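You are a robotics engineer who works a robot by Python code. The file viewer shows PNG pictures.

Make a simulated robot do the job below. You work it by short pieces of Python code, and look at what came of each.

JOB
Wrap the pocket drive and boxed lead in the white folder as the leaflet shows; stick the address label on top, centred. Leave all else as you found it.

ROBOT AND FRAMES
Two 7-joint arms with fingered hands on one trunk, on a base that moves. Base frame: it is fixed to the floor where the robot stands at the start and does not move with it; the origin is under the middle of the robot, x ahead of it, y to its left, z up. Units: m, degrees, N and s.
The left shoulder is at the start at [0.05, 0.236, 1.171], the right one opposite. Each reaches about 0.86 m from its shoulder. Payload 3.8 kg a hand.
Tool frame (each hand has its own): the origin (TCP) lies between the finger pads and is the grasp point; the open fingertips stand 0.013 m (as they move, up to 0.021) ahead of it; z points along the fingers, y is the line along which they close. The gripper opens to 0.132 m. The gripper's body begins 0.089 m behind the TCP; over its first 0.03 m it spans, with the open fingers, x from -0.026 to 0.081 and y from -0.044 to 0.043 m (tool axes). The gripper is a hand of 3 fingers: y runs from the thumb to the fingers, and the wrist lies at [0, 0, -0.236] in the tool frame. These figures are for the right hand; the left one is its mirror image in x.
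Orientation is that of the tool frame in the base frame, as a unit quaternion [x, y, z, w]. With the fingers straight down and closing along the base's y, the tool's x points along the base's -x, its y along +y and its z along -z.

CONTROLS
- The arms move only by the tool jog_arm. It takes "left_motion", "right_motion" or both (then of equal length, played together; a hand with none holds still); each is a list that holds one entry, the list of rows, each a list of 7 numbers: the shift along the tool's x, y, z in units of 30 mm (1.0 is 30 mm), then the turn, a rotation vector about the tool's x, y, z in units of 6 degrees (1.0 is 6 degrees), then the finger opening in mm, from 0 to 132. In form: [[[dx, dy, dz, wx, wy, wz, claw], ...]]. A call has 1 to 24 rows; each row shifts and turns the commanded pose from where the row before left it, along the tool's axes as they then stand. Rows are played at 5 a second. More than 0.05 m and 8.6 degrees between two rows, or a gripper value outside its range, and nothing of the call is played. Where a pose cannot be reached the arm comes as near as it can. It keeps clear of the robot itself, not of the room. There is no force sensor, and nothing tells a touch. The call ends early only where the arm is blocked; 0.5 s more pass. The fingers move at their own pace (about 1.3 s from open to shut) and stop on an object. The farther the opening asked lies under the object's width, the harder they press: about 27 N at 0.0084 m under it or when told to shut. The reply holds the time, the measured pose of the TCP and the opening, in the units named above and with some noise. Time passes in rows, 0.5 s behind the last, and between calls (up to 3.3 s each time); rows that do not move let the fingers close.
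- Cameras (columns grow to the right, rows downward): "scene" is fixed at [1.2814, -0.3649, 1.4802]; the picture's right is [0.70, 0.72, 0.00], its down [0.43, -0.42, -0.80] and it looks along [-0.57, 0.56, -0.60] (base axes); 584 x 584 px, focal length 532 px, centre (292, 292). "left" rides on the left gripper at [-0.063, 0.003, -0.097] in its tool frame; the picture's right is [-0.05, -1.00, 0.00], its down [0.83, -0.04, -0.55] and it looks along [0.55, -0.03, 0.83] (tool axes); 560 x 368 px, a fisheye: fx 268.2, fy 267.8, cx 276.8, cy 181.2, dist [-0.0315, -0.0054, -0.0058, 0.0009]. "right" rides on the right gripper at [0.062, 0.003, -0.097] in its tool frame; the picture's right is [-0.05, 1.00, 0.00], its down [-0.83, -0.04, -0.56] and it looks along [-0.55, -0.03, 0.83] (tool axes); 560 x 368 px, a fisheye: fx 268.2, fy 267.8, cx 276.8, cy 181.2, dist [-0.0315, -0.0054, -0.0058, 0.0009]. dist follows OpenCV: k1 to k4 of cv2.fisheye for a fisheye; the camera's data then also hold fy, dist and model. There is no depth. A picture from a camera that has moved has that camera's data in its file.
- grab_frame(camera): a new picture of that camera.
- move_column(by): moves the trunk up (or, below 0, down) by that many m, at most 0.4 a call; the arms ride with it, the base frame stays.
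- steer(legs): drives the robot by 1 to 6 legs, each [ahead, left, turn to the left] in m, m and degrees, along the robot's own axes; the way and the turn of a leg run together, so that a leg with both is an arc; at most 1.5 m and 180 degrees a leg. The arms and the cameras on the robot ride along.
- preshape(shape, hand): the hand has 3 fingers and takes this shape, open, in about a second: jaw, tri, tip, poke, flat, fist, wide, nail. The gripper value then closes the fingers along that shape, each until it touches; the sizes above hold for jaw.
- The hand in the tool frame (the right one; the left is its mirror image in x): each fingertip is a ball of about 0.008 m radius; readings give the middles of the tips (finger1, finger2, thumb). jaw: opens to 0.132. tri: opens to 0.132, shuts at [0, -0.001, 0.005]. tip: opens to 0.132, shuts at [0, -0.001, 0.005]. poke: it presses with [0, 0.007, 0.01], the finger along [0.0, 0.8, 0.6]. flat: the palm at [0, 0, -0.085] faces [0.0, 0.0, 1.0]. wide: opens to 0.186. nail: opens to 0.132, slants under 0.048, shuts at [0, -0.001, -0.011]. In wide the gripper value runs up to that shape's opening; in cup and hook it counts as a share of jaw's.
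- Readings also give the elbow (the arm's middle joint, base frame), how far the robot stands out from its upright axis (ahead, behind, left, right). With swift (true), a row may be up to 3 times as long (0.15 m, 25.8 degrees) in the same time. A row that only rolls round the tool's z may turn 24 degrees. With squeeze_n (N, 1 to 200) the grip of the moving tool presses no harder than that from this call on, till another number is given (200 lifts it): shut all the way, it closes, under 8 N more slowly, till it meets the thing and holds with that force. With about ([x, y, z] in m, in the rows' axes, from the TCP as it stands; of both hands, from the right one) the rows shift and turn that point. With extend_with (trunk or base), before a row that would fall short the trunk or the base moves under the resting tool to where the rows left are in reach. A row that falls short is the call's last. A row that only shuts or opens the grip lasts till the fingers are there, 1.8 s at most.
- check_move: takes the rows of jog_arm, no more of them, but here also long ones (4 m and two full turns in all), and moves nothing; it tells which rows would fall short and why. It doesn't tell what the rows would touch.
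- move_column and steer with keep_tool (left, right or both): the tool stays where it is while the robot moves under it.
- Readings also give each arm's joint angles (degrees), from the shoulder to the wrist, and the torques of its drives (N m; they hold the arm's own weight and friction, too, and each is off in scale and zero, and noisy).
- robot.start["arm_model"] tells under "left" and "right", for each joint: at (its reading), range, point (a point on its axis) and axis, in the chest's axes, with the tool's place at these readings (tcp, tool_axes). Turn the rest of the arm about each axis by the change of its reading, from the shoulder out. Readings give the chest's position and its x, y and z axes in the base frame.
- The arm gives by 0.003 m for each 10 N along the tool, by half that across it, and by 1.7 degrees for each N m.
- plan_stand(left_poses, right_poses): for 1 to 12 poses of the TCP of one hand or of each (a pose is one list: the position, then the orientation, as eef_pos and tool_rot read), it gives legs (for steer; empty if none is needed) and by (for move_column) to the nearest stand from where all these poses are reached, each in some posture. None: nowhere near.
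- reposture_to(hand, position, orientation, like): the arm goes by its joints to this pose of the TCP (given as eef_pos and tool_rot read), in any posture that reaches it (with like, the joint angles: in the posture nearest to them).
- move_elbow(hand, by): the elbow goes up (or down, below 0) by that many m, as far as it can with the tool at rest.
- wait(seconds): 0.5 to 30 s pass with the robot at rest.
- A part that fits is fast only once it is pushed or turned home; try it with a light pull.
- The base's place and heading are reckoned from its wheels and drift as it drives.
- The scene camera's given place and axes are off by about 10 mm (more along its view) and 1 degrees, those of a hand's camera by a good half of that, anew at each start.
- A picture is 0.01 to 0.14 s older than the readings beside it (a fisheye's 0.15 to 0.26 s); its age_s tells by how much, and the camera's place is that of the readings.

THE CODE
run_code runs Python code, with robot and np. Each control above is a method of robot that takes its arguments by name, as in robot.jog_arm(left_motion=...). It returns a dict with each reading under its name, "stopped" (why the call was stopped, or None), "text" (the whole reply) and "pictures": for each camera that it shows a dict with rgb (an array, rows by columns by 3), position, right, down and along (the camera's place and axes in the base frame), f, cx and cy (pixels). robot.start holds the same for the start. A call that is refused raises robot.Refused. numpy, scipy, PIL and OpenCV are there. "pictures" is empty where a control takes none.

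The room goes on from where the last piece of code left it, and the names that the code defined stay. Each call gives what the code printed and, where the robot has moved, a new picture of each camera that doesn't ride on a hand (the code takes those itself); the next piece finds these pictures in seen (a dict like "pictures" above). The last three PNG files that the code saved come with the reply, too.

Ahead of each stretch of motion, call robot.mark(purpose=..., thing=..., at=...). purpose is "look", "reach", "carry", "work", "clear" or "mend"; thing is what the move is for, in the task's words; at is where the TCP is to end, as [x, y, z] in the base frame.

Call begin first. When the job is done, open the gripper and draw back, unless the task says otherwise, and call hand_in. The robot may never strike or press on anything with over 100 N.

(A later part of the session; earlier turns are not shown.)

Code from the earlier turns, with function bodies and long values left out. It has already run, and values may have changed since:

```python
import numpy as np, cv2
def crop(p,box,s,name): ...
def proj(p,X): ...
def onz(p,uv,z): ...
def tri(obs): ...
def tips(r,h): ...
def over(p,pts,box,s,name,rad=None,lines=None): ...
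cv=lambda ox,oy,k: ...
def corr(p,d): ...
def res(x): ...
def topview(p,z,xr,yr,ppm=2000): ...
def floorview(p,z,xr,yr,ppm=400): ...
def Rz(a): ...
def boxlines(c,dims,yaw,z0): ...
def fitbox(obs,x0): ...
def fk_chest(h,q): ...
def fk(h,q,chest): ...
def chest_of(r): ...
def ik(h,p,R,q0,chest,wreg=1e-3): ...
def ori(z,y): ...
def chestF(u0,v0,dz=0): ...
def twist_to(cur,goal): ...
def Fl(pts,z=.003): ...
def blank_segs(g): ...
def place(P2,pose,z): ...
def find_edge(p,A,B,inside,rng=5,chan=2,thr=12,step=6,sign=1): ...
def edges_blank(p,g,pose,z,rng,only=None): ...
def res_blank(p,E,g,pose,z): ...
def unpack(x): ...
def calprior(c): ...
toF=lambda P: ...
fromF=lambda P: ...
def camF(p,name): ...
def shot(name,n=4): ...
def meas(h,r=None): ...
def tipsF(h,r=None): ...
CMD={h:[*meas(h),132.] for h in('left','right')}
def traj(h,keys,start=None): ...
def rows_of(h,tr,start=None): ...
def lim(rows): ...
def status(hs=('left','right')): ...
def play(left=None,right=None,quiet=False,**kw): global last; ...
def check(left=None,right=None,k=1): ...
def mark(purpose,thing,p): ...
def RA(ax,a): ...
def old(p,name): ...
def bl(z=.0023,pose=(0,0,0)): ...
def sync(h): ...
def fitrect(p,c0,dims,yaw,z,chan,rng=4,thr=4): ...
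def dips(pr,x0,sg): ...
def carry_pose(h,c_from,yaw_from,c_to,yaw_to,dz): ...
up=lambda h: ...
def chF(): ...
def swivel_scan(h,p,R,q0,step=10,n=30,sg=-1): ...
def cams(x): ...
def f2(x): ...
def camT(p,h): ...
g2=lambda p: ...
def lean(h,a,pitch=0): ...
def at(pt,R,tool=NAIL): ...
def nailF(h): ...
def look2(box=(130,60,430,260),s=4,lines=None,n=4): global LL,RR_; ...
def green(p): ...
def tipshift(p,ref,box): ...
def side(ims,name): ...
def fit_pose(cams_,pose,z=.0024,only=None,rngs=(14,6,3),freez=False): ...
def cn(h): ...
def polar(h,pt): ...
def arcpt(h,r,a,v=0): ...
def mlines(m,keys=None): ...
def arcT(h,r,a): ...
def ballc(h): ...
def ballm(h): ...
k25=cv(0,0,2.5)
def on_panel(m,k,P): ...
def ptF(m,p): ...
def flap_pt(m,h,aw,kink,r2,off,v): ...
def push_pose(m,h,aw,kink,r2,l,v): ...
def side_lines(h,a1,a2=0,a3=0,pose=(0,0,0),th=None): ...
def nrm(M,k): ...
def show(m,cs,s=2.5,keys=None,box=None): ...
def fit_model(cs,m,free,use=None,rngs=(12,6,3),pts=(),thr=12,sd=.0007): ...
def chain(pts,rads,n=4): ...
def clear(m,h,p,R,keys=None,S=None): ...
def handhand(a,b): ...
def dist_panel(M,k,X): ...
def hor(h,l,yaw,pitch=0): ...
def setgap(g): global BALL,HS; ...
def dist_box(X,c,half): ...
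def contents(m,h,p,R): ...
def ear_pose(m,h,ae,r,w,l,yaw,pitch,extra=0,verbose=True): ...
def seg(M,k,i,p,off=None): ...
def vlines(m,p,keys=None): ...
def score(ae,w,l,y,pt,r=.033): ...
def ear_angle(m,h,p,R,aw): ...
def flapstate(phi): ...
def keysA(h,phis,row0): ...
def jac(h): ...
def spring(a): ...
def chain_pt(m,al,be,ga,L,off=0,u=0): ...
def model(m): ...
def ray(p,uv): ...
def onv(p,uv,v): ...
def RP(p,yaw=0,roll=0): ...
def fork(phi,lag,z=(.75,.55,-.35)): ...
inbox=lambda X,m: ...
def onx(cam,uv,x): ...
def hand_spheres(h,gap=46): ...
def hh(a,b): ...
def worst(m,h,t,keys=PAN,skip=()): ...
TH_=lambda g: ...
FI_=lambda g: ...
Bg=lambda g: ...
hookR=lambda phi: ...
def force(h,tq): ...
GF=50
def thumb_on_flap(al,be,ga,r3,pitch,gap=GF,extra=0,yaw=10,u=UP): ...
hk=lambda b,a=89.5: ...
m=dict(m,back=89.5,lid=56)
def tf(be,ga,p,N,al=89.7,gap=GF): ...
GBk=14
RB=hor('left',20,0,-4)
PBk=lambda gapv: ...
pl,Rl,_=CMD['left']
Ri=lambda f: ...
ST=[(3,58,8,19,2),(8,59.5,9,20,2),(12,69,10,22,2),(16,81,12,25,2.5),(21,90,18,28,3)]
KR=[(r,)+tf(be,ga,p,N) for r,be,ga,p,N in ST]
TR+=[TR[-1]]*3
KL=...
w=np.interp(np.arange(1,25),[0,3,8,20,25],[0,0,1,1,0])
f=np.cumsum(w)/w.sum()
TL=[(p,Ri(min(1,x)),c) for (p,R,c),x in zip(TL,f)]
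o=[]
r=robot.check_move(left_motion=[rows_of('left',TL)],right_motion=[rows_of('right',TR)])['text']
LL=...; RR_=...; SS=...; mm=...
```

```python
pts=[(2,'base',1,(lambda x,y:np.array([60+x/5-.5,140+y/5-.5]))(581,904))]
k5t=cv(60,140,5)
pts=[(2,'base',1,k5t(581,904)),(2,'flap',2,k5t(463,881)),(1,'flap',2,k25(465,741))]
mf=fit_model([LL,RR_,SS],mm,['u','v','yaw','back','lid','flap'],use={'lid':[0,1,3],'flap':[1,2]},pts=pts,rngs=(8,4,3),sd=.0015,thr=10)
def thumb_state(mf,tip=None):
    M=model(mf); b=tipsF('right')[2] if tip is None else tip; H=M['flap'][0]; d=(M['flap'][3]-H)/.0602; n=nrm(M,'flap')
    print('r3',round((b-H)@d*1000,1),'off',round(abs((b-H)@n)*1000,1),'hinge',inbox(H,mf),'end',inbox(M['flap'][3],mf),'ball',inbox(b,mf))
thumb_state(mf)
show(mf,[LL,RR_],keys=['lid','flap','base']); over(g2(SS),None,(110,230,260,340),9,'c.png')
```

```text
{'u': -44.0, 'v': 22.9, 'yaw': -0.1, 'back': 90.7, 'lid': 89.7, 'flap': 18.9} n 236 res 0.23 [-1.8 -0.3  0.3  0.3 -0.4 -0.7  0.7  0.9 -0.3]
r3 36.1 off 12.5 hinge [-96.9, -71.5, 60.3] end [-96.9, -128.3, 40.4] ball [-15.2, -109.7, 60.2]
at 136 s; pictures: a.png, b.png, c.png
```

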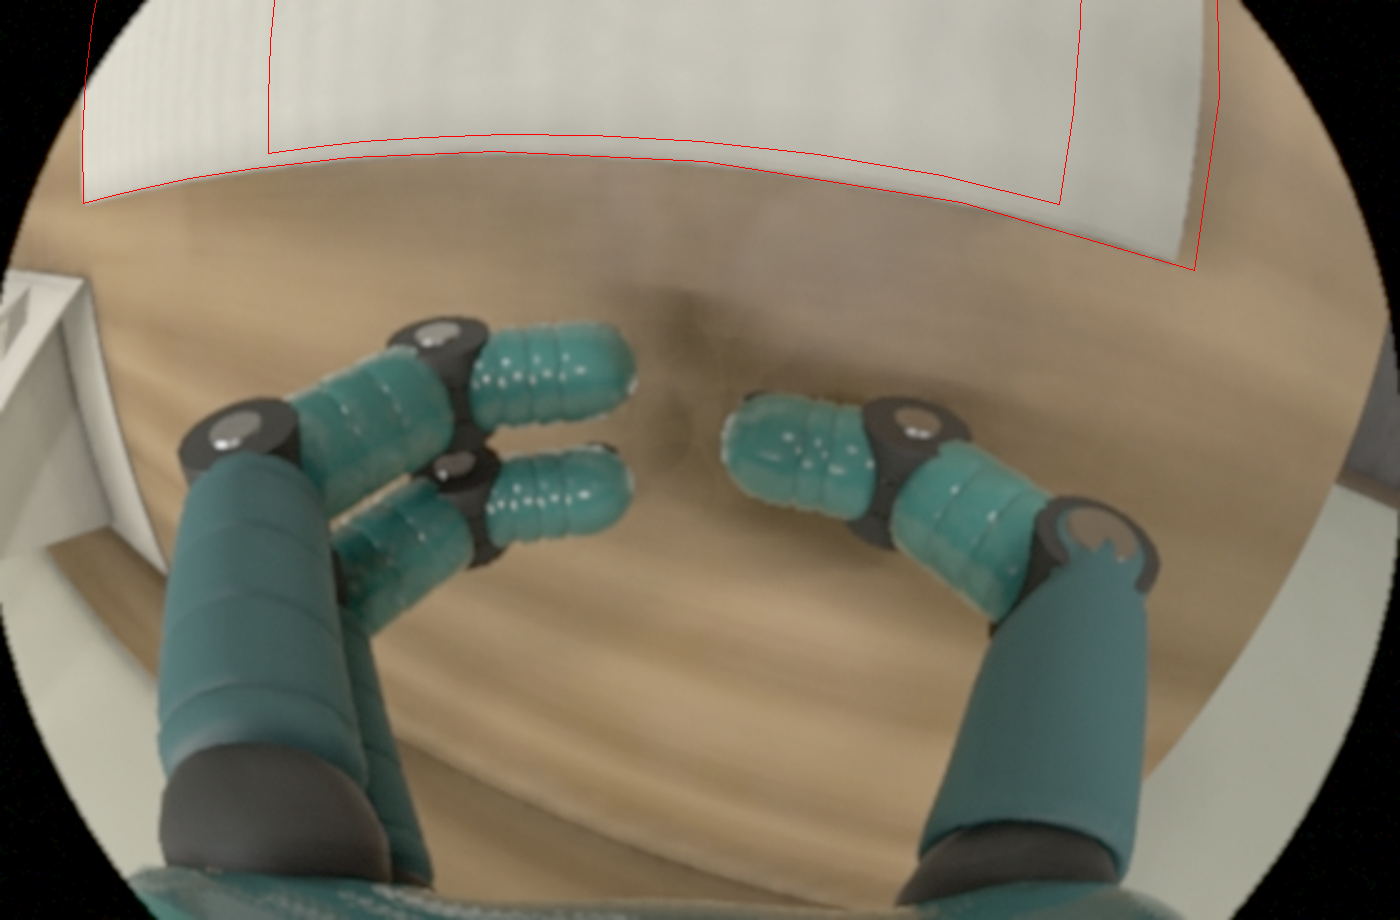

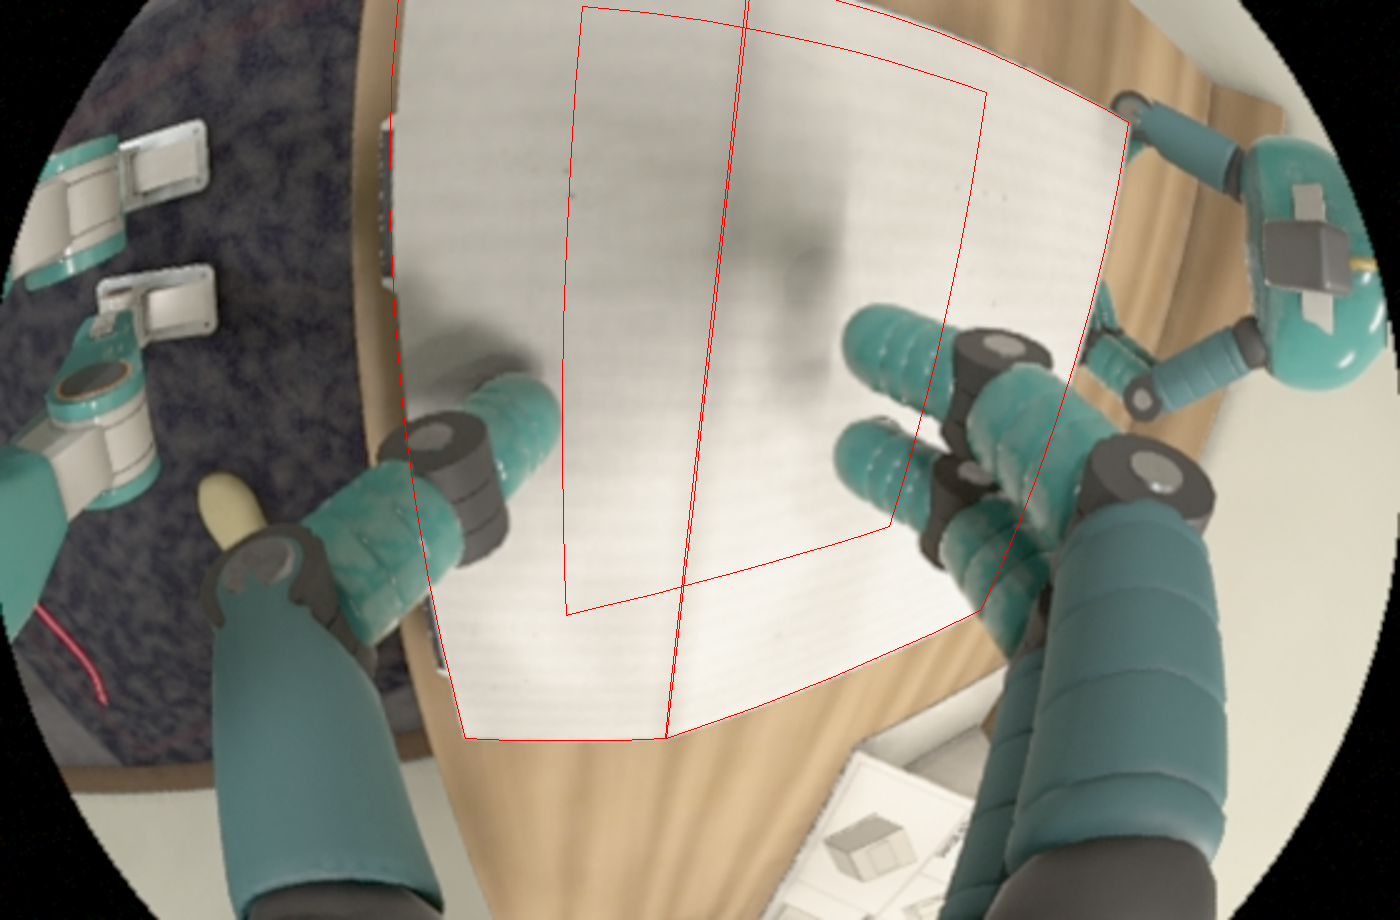

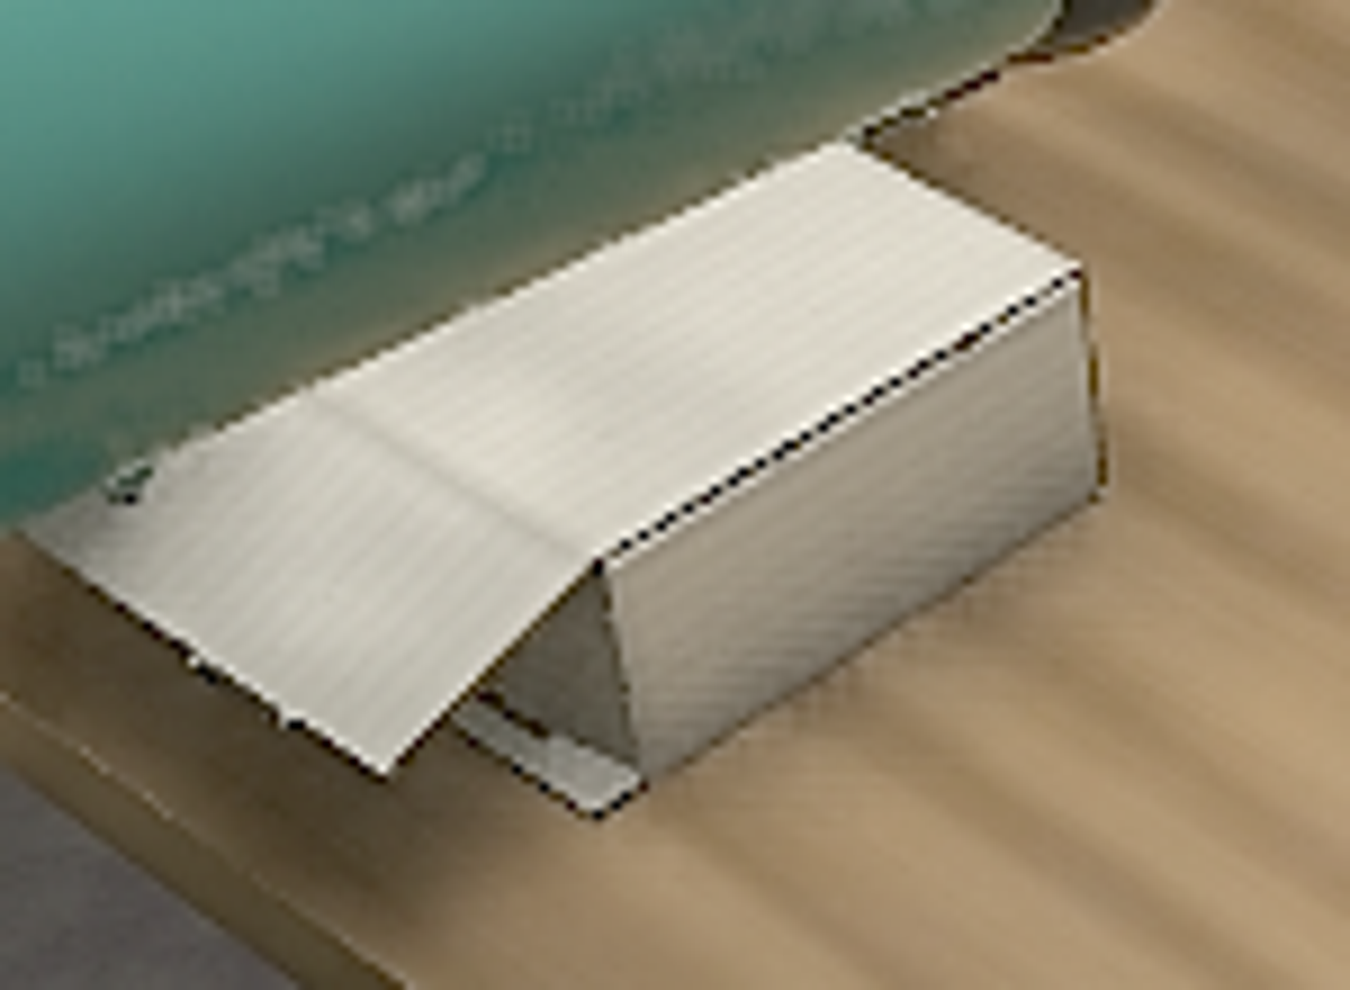

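```python
m=dict(m,u=-.0437,v=.023,yaw=-.3,back=90,lid=90,flap=19,Lt=90,Rt=90,Lw=90,Rw=90)
bc=CMD['right'][0]+CMD['right'][1]@TH_(GF); thumb_state(m,bc)
M=model(m); r30=(bc-M['flap'][0])@((M['flap'][3]-M['flap'][0])/.0602); a0=19-28
def tf2(lift,ga,p,N,gap=GF):
    be=90-np.degrees(lift/.1418); a=ga-p; r3=r30-.008*np.radians(a-a0)
    return thumb_on_flap(90,be,ga+90-be,r3,p,gap,extra=-.0006*N)
print(np.round((tf2(0,19,28,3)[0]-CMD['right'][0])*1000,1))
ST=[(3,0,20,28,3),(7,0,34,32,4),(11,.001,52,37,5.5),(15,.004,66,41,6.5)]
TR=traj('right',[(r,)+tf2(*x) for r,*x in ST])
TL=traj('left',[(6,PBk(0.),RB,GBk),(11,PBk(-.002),RB,GBk),(15,PBk(-.0035),RB,GBk)])
for r,l,ga,p,N in ST:
    be=90-np.degrees(l/.1418); mm=dict(m,lid=be,flap=ga+90-be); print(r,worst(mm,'right',TR[r-1],['lid','flap','base'],skip=range(3)),hh(TL[r-1],TR[r-1]))
r=robot.check_move(left_motion=[rows_of('left',TL)],right_motion=[rows_of('right',TR)])['text']; print(r[:200])
if 'every row is in reach' in r:
    mark('work','front flap of the white folder',TR[-1][0])
    ok=play(TL,TR)
    LL=shot('left',3); RR_=shot('right',3); SS=shot('scene',4)
    show(mm,[LL,RR_],keys=['lid','flap','base']); over(g2(SS),None,(110,230,260,340),9,'c.png',lines=vlines(mm,SS,['flap','base']))
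```

```text
r3 40.0 off 8.9 hinge [-96.9, -70.8, 61.2] end [-96.9, -127.7, 41.6] ball [-16.1, -111.5, 56.6]
[ 0.6  0.3 -1.2]
3 (10.7, 'flap', 3) (78.5, (45, 16))
7 (10.1, 'lid', 12) (68.0, (45, 16))
11 (5.7, 'lid', 12) (65.2, (45, 16))
15 (5.1, 'lid', 12) (60.7, (45, 16))
every row is in reach
left fingertips at the last pose, as now bent (base frame): [[0.423, 0.163, 0.836], [0.421, 0.187, 0.835], [0.392, 0.171, 0.827]]
right fingertips at the last pose, as now bent (
["left joints allow a turn about the tool's z of: [120.0, -250.0]", "right joints allow a turn about the tool's z of: [130.0, -360.0]"]
t 139.6 chest [   8. -446.  357.]
left TCP [-84.4 113.   20.9] err [-0.2  1.7  2.2] [0.  0.1 0.7] gap 0.0136 q [66.7, 31.8, -34.3, 68.6, 70.5, -91.4, -52.9] elb [-316. -126.  208.]
    tips [[-73.8, 101.9, 37.1], [-74.0, 125.9, 34.5], [-103.5, 113.9, 26.5]] tq [11.6, 5.94, 3.41, 2.87, 0.79, -0.62, -0.28]
right TCP [-61.9 -47.3  60.9] err [ 1.1 -2.9  0.3] [-0.5 -0.   0.1] gap 0.0511 q [96.0, 20.3, -91.8, 117.5, 36.0, -91.4, 112.3] elb [230. -86. 314.]
    tips [[-78.5, -21.5, 77.5], [-55.0, -16.7, 77.7], [-58.3, -71.9, 34.8]] tq [11.03, 5.65, 4.6, -0.56, -0.99, -0.55, -0.16]
at 140 s; pictures: scene, a.png, b.png, c.png
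```

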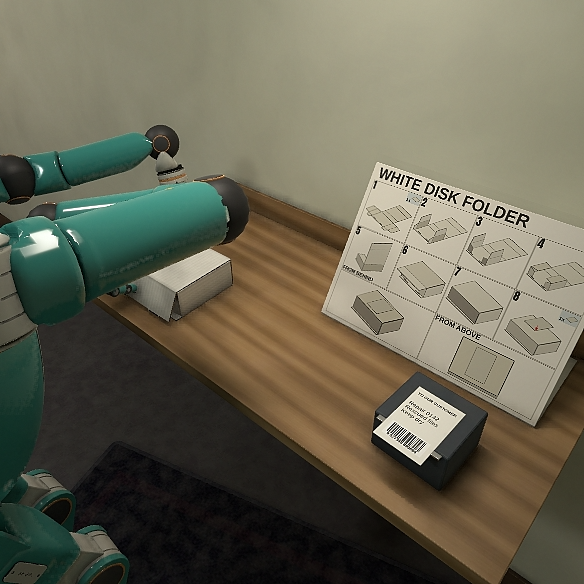

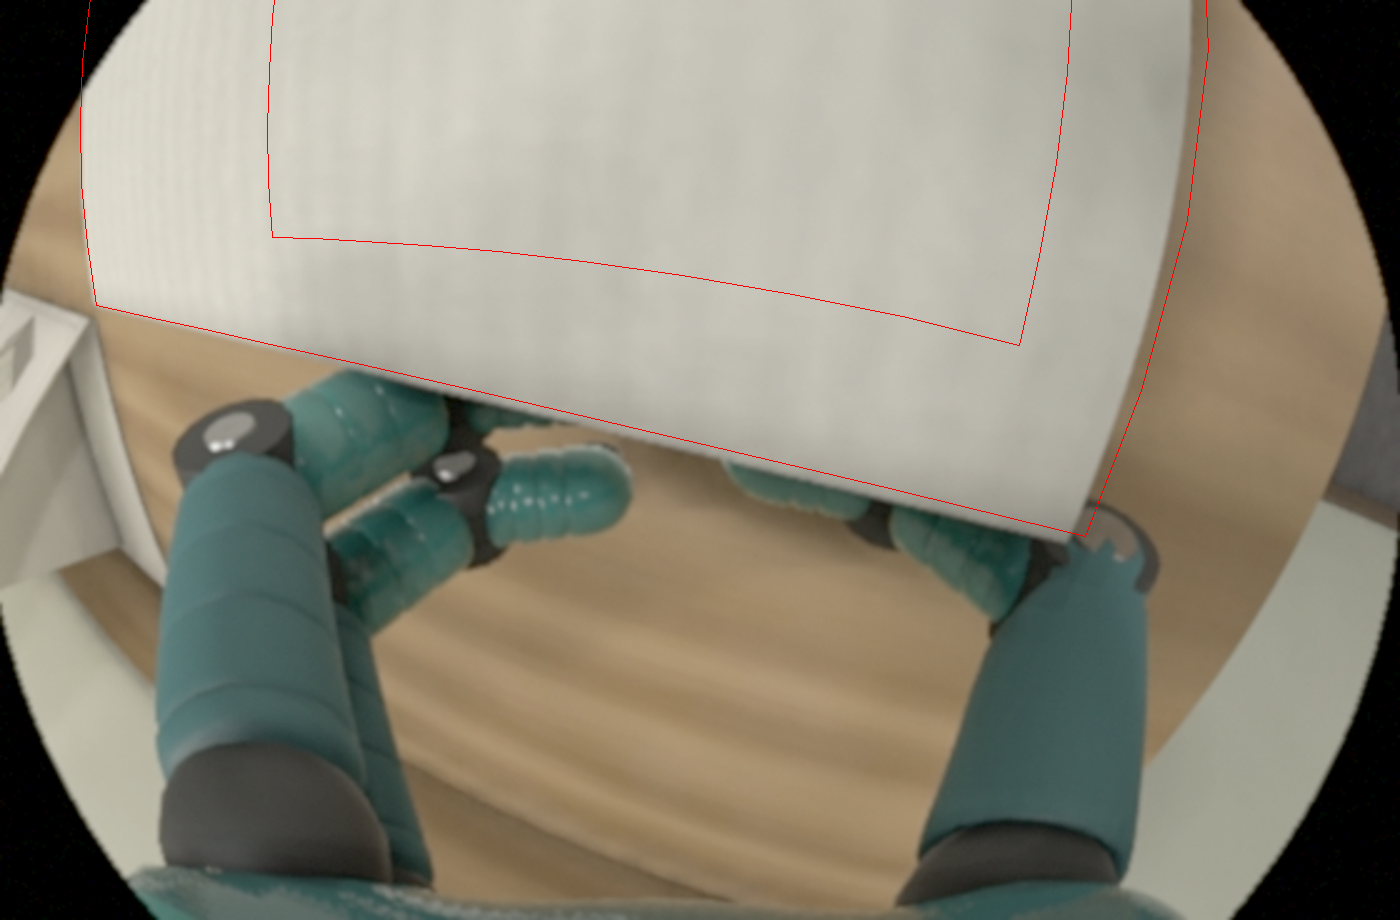

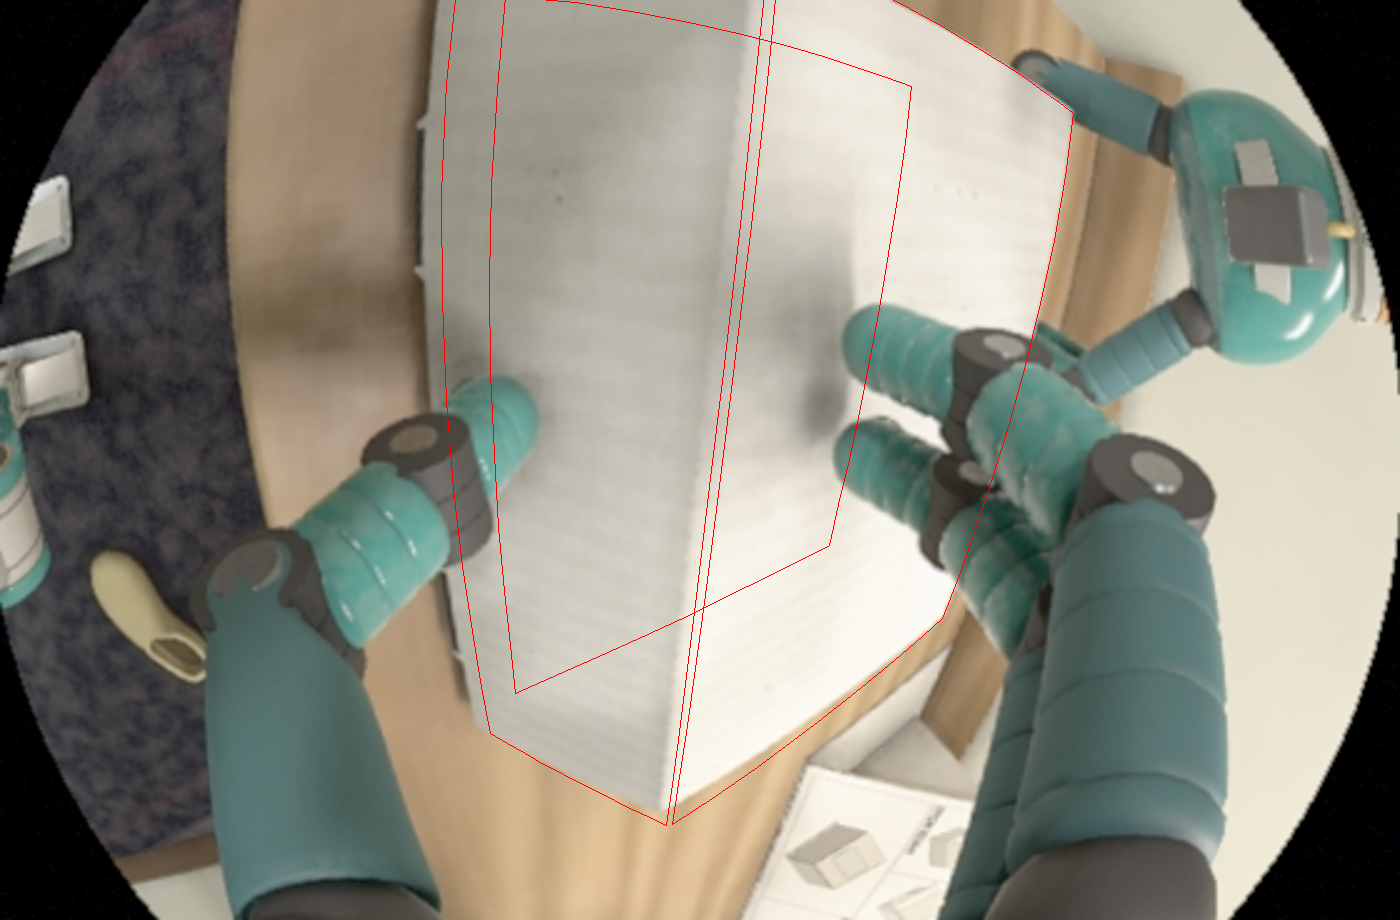

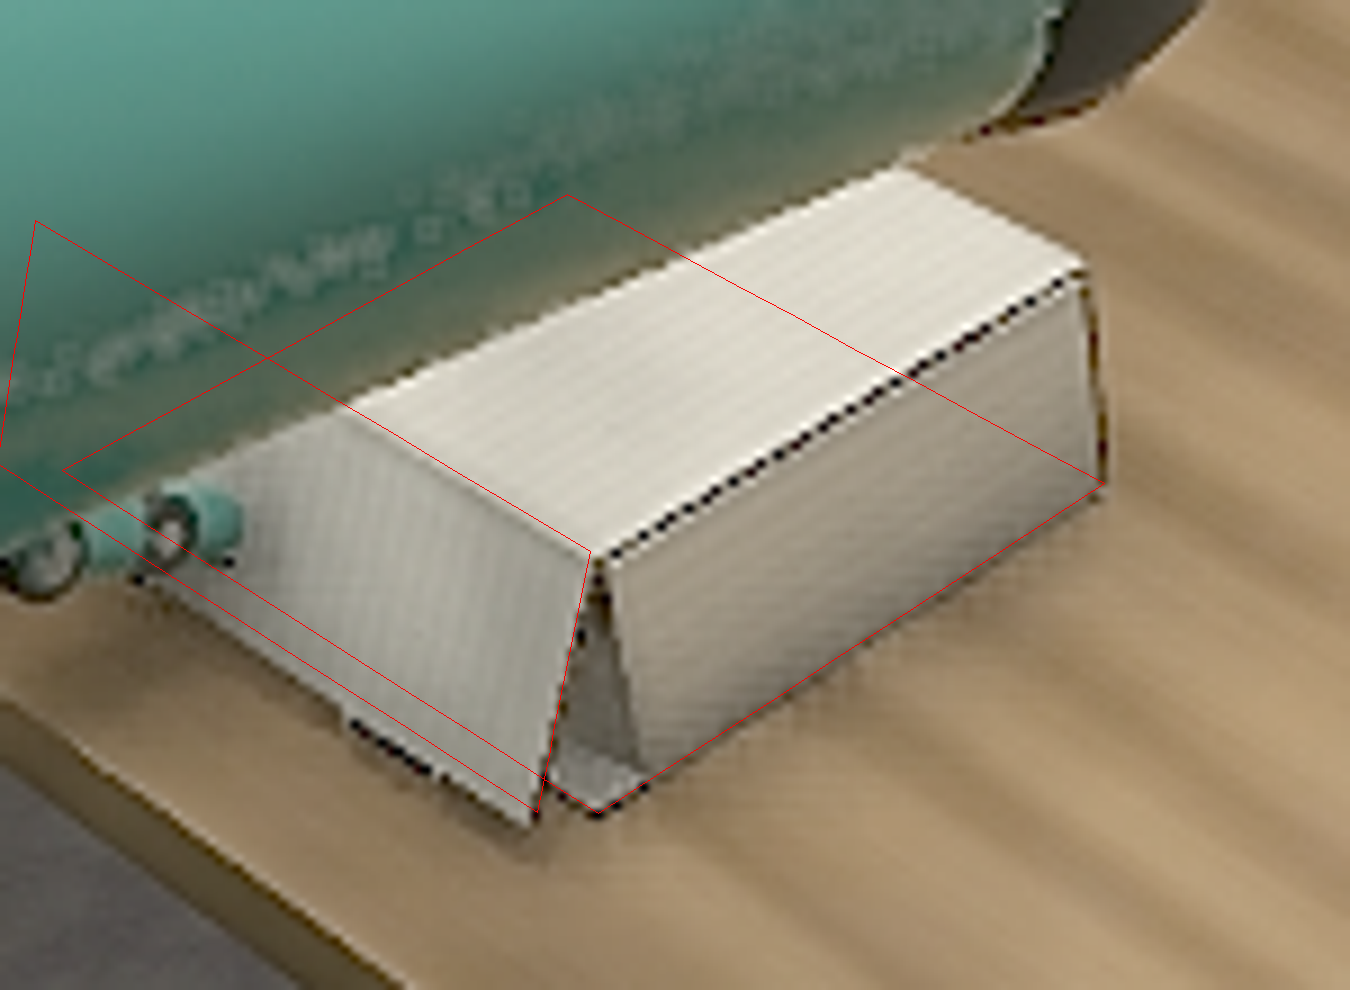

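```python
k9=cv(110,230,9)
pts=[(2,'base',1,k9(598,816)),(2,'flap',2,k9(532,828)),(2,'flap',1,k9(598,560)),(1,'flap',2,k25(478,724))]
mf=fit_model([LL,RR_,SS],dict(m,flap=63),['u','v','yaw','back','lid','flap'],use={'lid':[0,1,3],'flap':[1,2]},pts=pts,rngs=(6,4,3),sd=.0015,thr=10)
thumb_state(mf); bc=CMD['right'][0]+CMD['right'][1]@TH_(GF); thumb_state(mf,bc)
show(mf,[LL,RR_],keys=['lid','flap','base']); over(g2(SS),None,(110,230,260,340),9,'c.png',lines=vlines(mf,SS,['flap','base','lid']))
```

```text
{'u': -43.7, 'v': 23.0, 'yaw': -0.6, 'back': 89.7, 'lid': 90.6, 'flap': 63.3} n 240 res 0.19 [-1.2 -0.3 -0.5  1.1  0.7 -0.1  0.  -0.3 -0.5]
r3 33.9 off 10.6 hinge [-96.9, -70.5, 60.4] end [-96.9, -97.3, 6.5] ball [-13.6, -95.0, 34.8]
r3 31.3 off 6.5 hinge [-96.9, -70.5, 60.4] end [-96.9, -97.3, 6.5] ball [-14.5, -90.2, 35.3]
at 140 s; pictures: a.png, b.png, c.png
```

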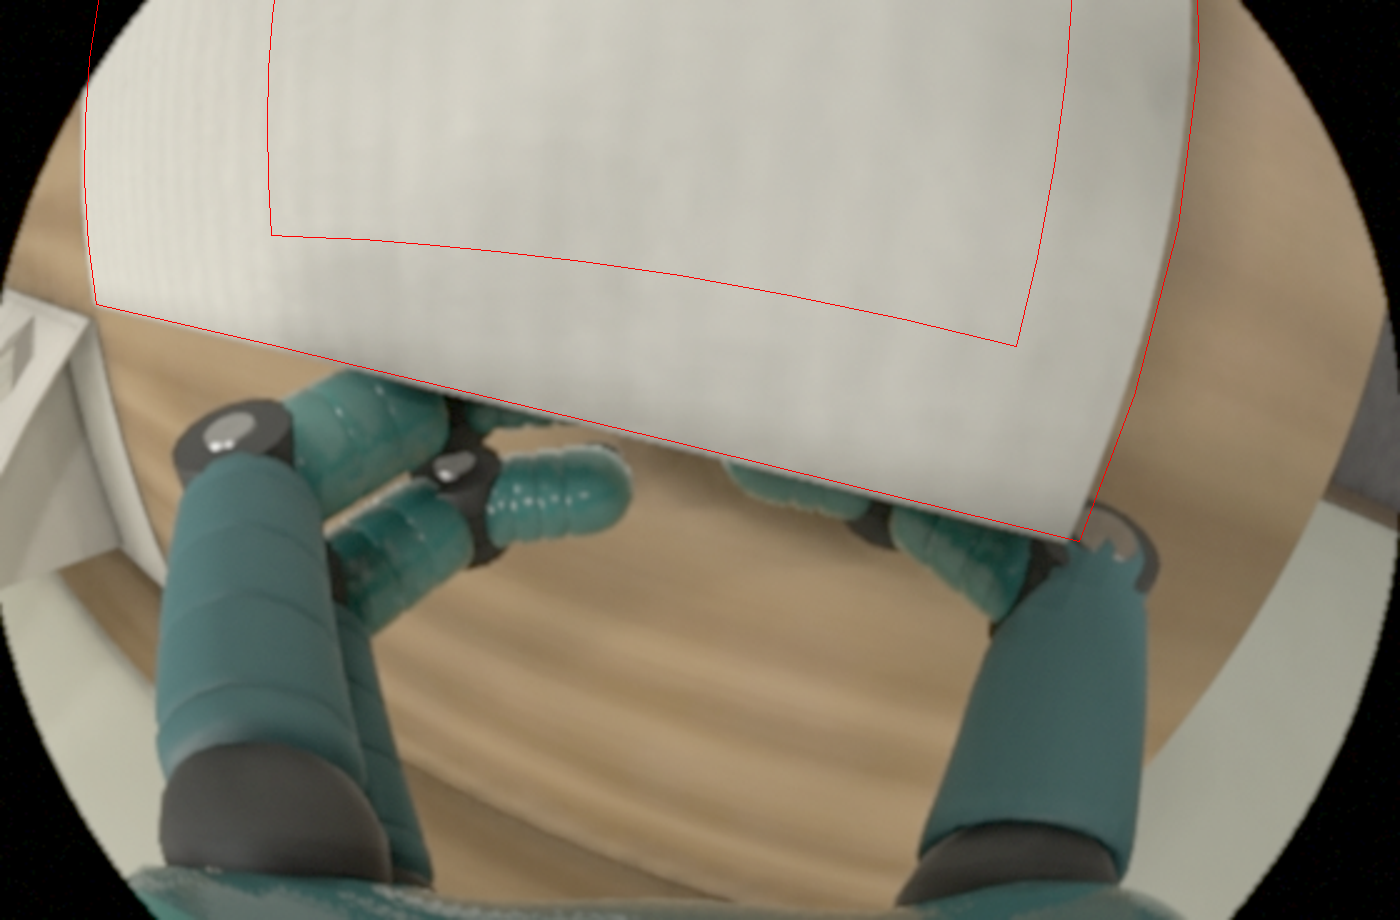

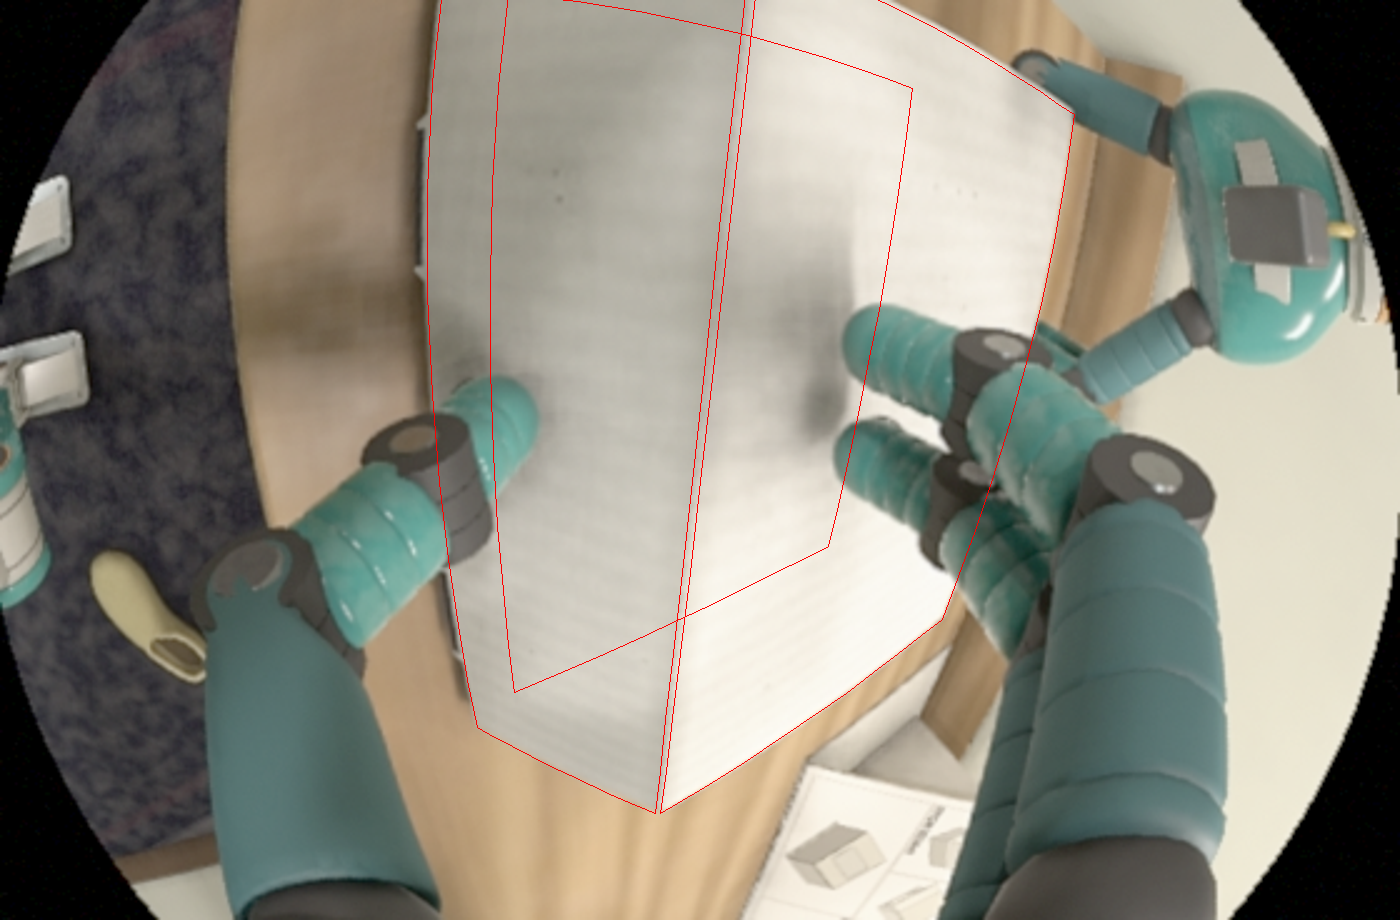

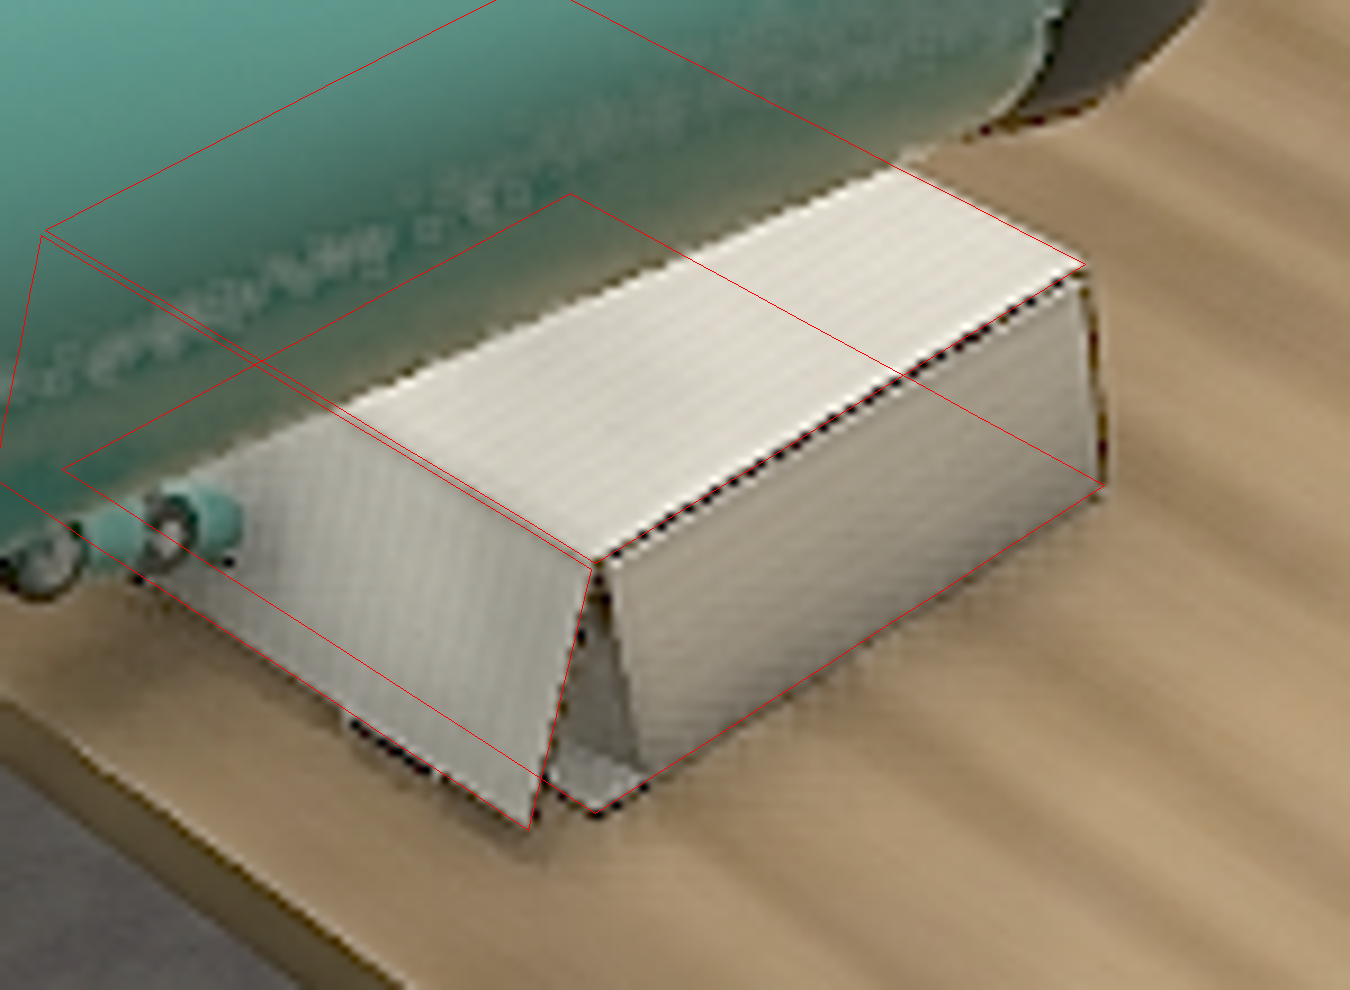

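```python
m=dict(m,u=-.0437,v=.023,yaw=-.6)
def ball_to(v,w,p,gap=GF,u=-.0145):
    R=RP(p,10); return at(ptF(m,[u,v,w]),R,TH_(gap)),R,gap
TR=traj('right',[(3,)+ball_to(-.0868,.0375,41.5),(6,)+ball_to(-.080,.0385,42),(9,)+ball_to(-.0733,.0385,42.5)])
TL=traj('left',[(9,PBk(-.0052),RB,GBk)])
mark('work','front flap of the white folder',TR[-1][0])
ok=play(TL,TR)
LL=shot('left',3); RR_=shot('right',4); SS=shot('scene',6)
mm=dict(m,back=90,lid=87,flap=93)
show(mm,[LL,RR_],keys=['lid','flap','base']); over(g2(SS),None,(110,230,260,340),9,'c.png')
```

```text
["left joints allow a turn about the tool's z of: [120.0, -250.0]", "right joints allow a turn about the tool's z of: [140.0, -360.0]"]
t 141.9 chest [   8. -446.  357.]
left TCP [-84.7 114.   19.7] err [-0.8  4.2  1. ] [-0.2  0.2  1.1] gap 0.0135 q [66.7, 31.9, -34.2, 68.5, 70.6, -91.4, -52.6] elb [-316. -126.  208.]
    tips [[-74.0, 103.0, 36.0], [-74.4, 127.0, 33.2], [-103.8, 114.8, 25.3]] tq [10.43, 3.71, 2.26, 3.44, 1.39, -1.4, -0.6]
right TCP [-63.2 -35.4  62. ] err [-0.6 -7.3 -2.4] [-1.4 -0.2  0.2] gap 0.0507 q [96.1, 20.8, -91.4, 116.1, 35.7, -90.4, 111.1] elb [232. -88. 317.]
    tips [[-79.7, -9.8, 78.9], [-56.2, -5.1, 79.1], [-59.8, -59.8, 35.6]] tq [12.07, 9.23, 4.8, -4.27, -1.84, -1.46, -0.19]
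at 142 s; pictures: scene, a.png, b.png, c.png
```

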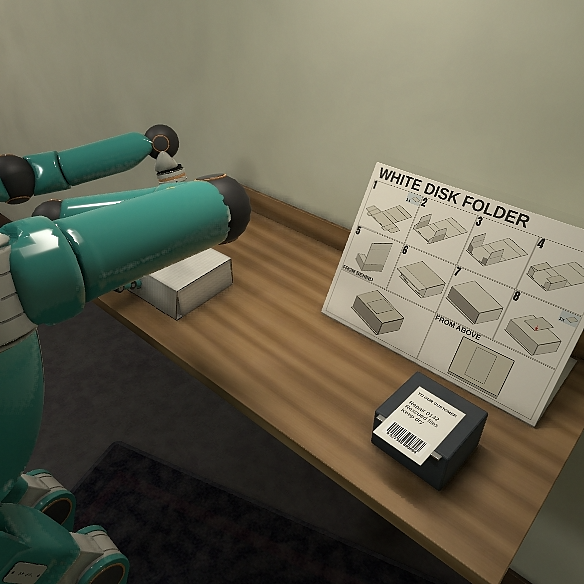

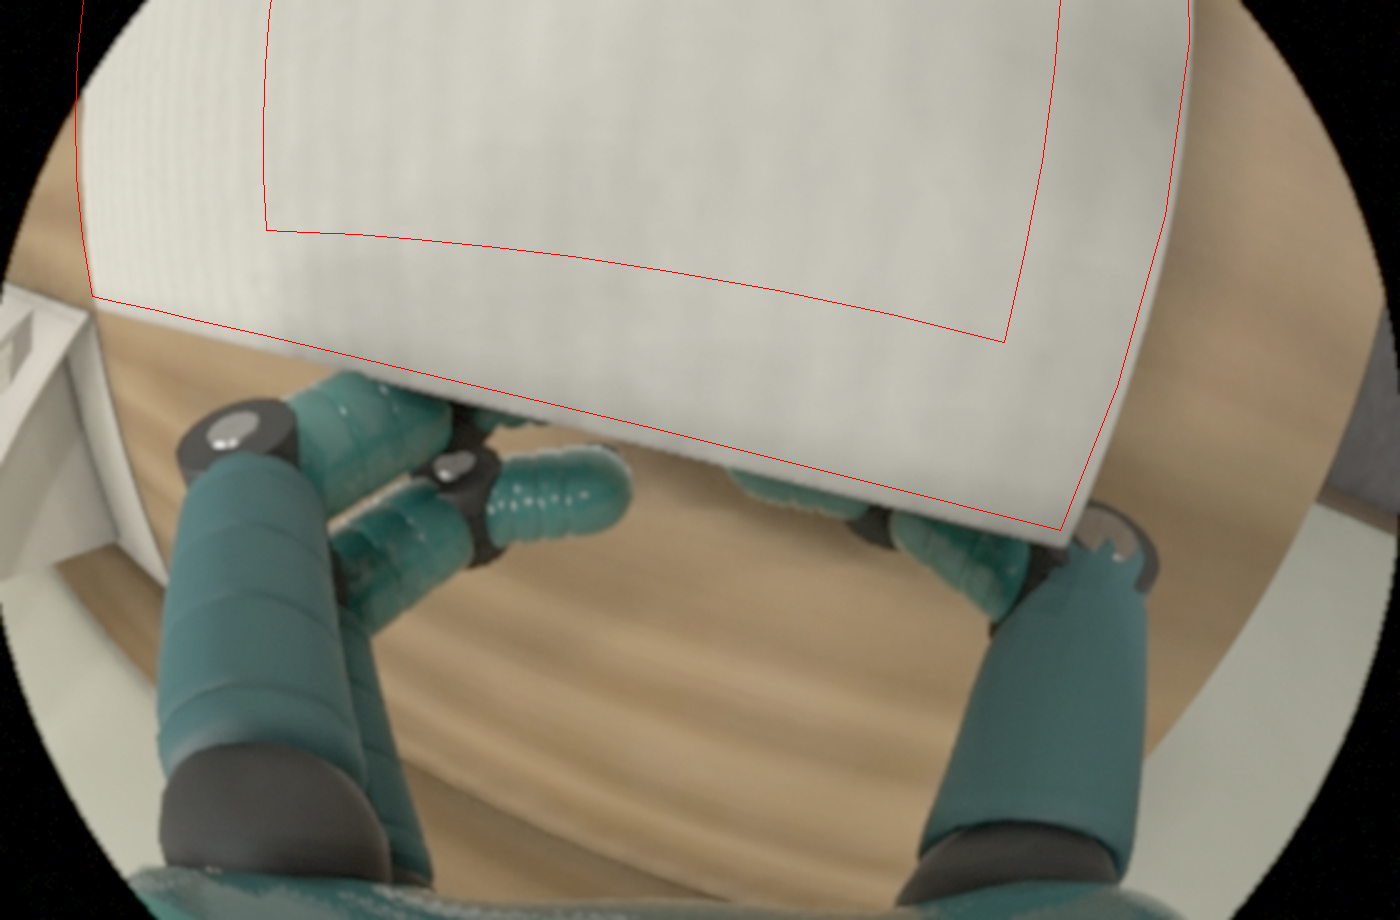

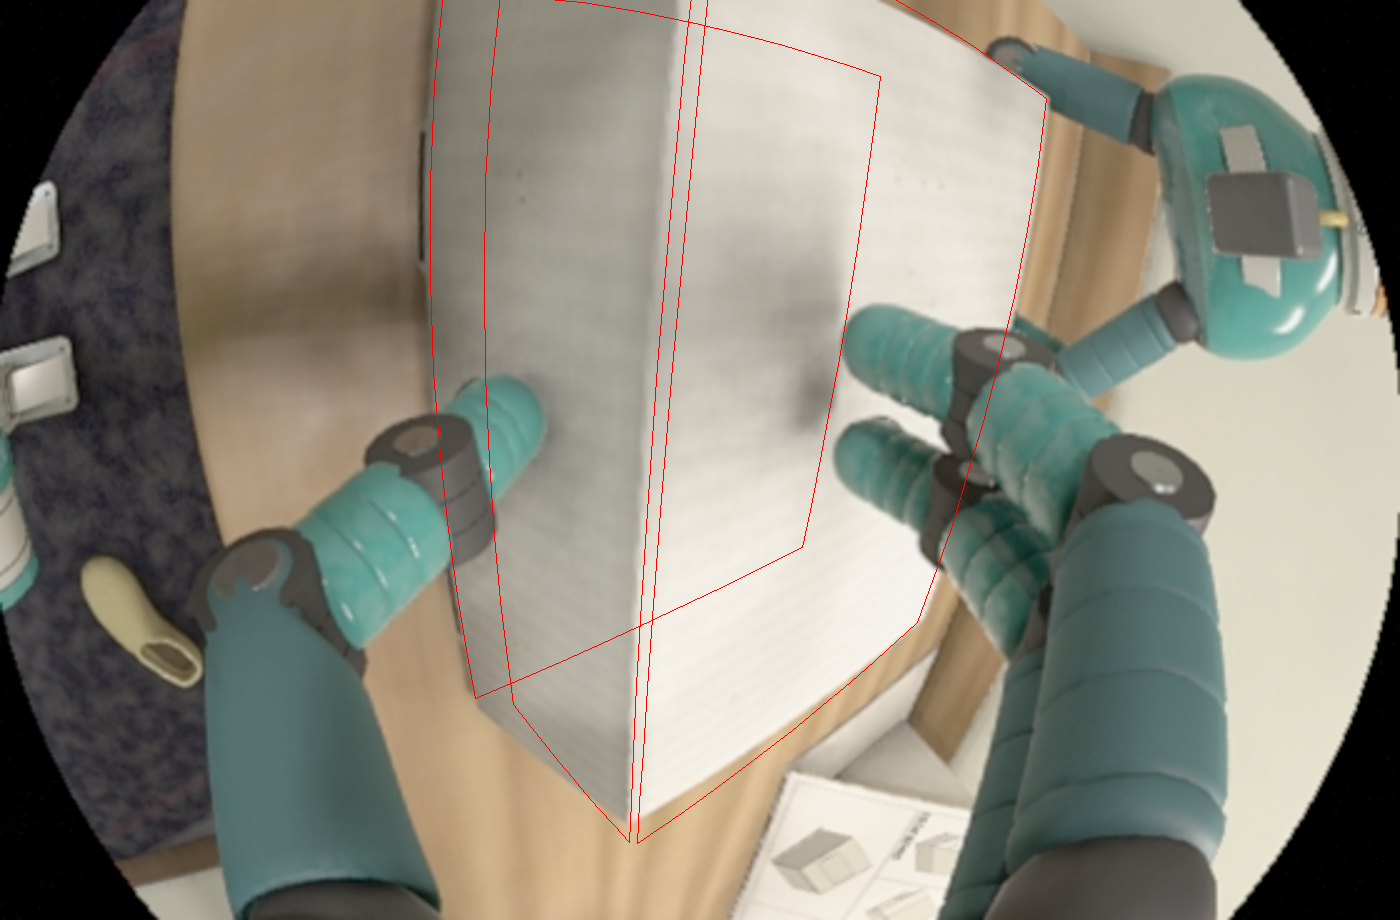

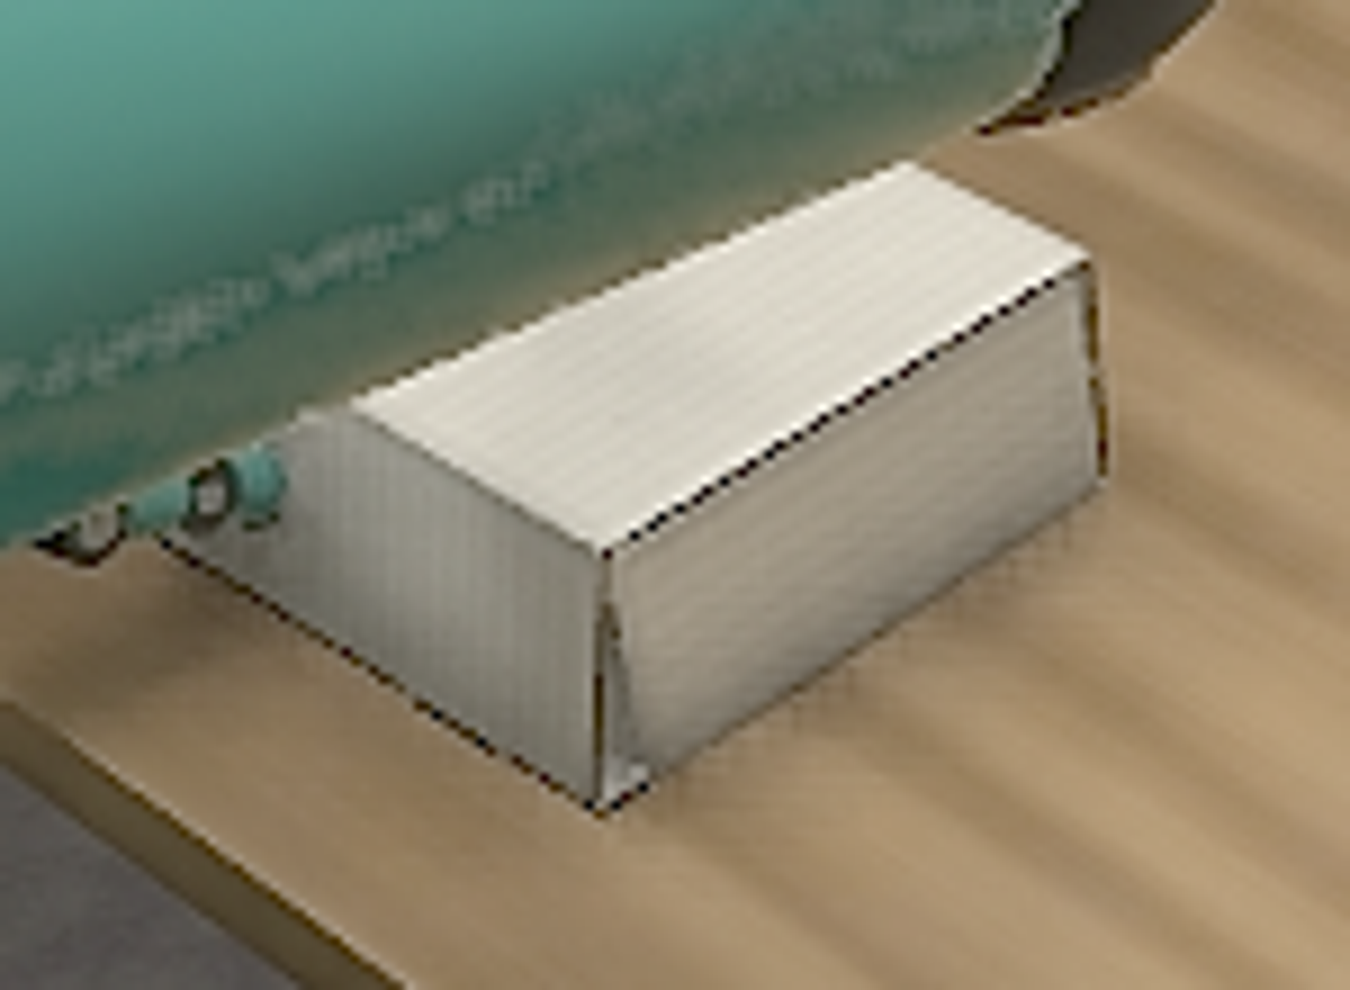

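```python
RR_=shot('right',8); SS=shot('scene',10)
pts=[(2,'base',1,k9(602,813)),(2,'flap',1,k9(603,552)),(2,'base',2,k9(1104,480)),(1,'flap',2,k25(478,706)),(1,'flap',1,k25(631,822))]
mf=fit_model([LL,RR_,SS],dict(m,flap=80,lid=89.5),['u','v','yaw','back','lid','flap','tilt'],use={'lid':[0,1,3],'flap':[1]},pts=pts,rngs=(6,4,3),sd=.001,thr=10)
thumb_state(mf)
over(g2(RR_),None,(140,30,220,130),11,'a.png'); over(g2(RR_),None,(160,210,270,340),8,'b.png',lines=vlines(mf,RR_,['flap','base']))
over(SS,None,(130,270,200,330),18,'c.png')
```

```text
{'u': -44.3, 'v': 23.8, 'yaw': -0.3, 'back': 87.8, 'lid': 91.5, 'flap': 76.6, 'tilt': 0.1} n 186 res 0.14 [ 0.3  0.4  0.4 -0.4 -0.5  0.   0.1  0.1  0. ]
r3 30.2 off 8.0 hinge [-96.9, -68.5, 63.0] end [-96.9, -83.1, 4.6] ball [-15.1, -83.6, 35.6]
at 142 s; pictures: a.png, b.png, c.png
```

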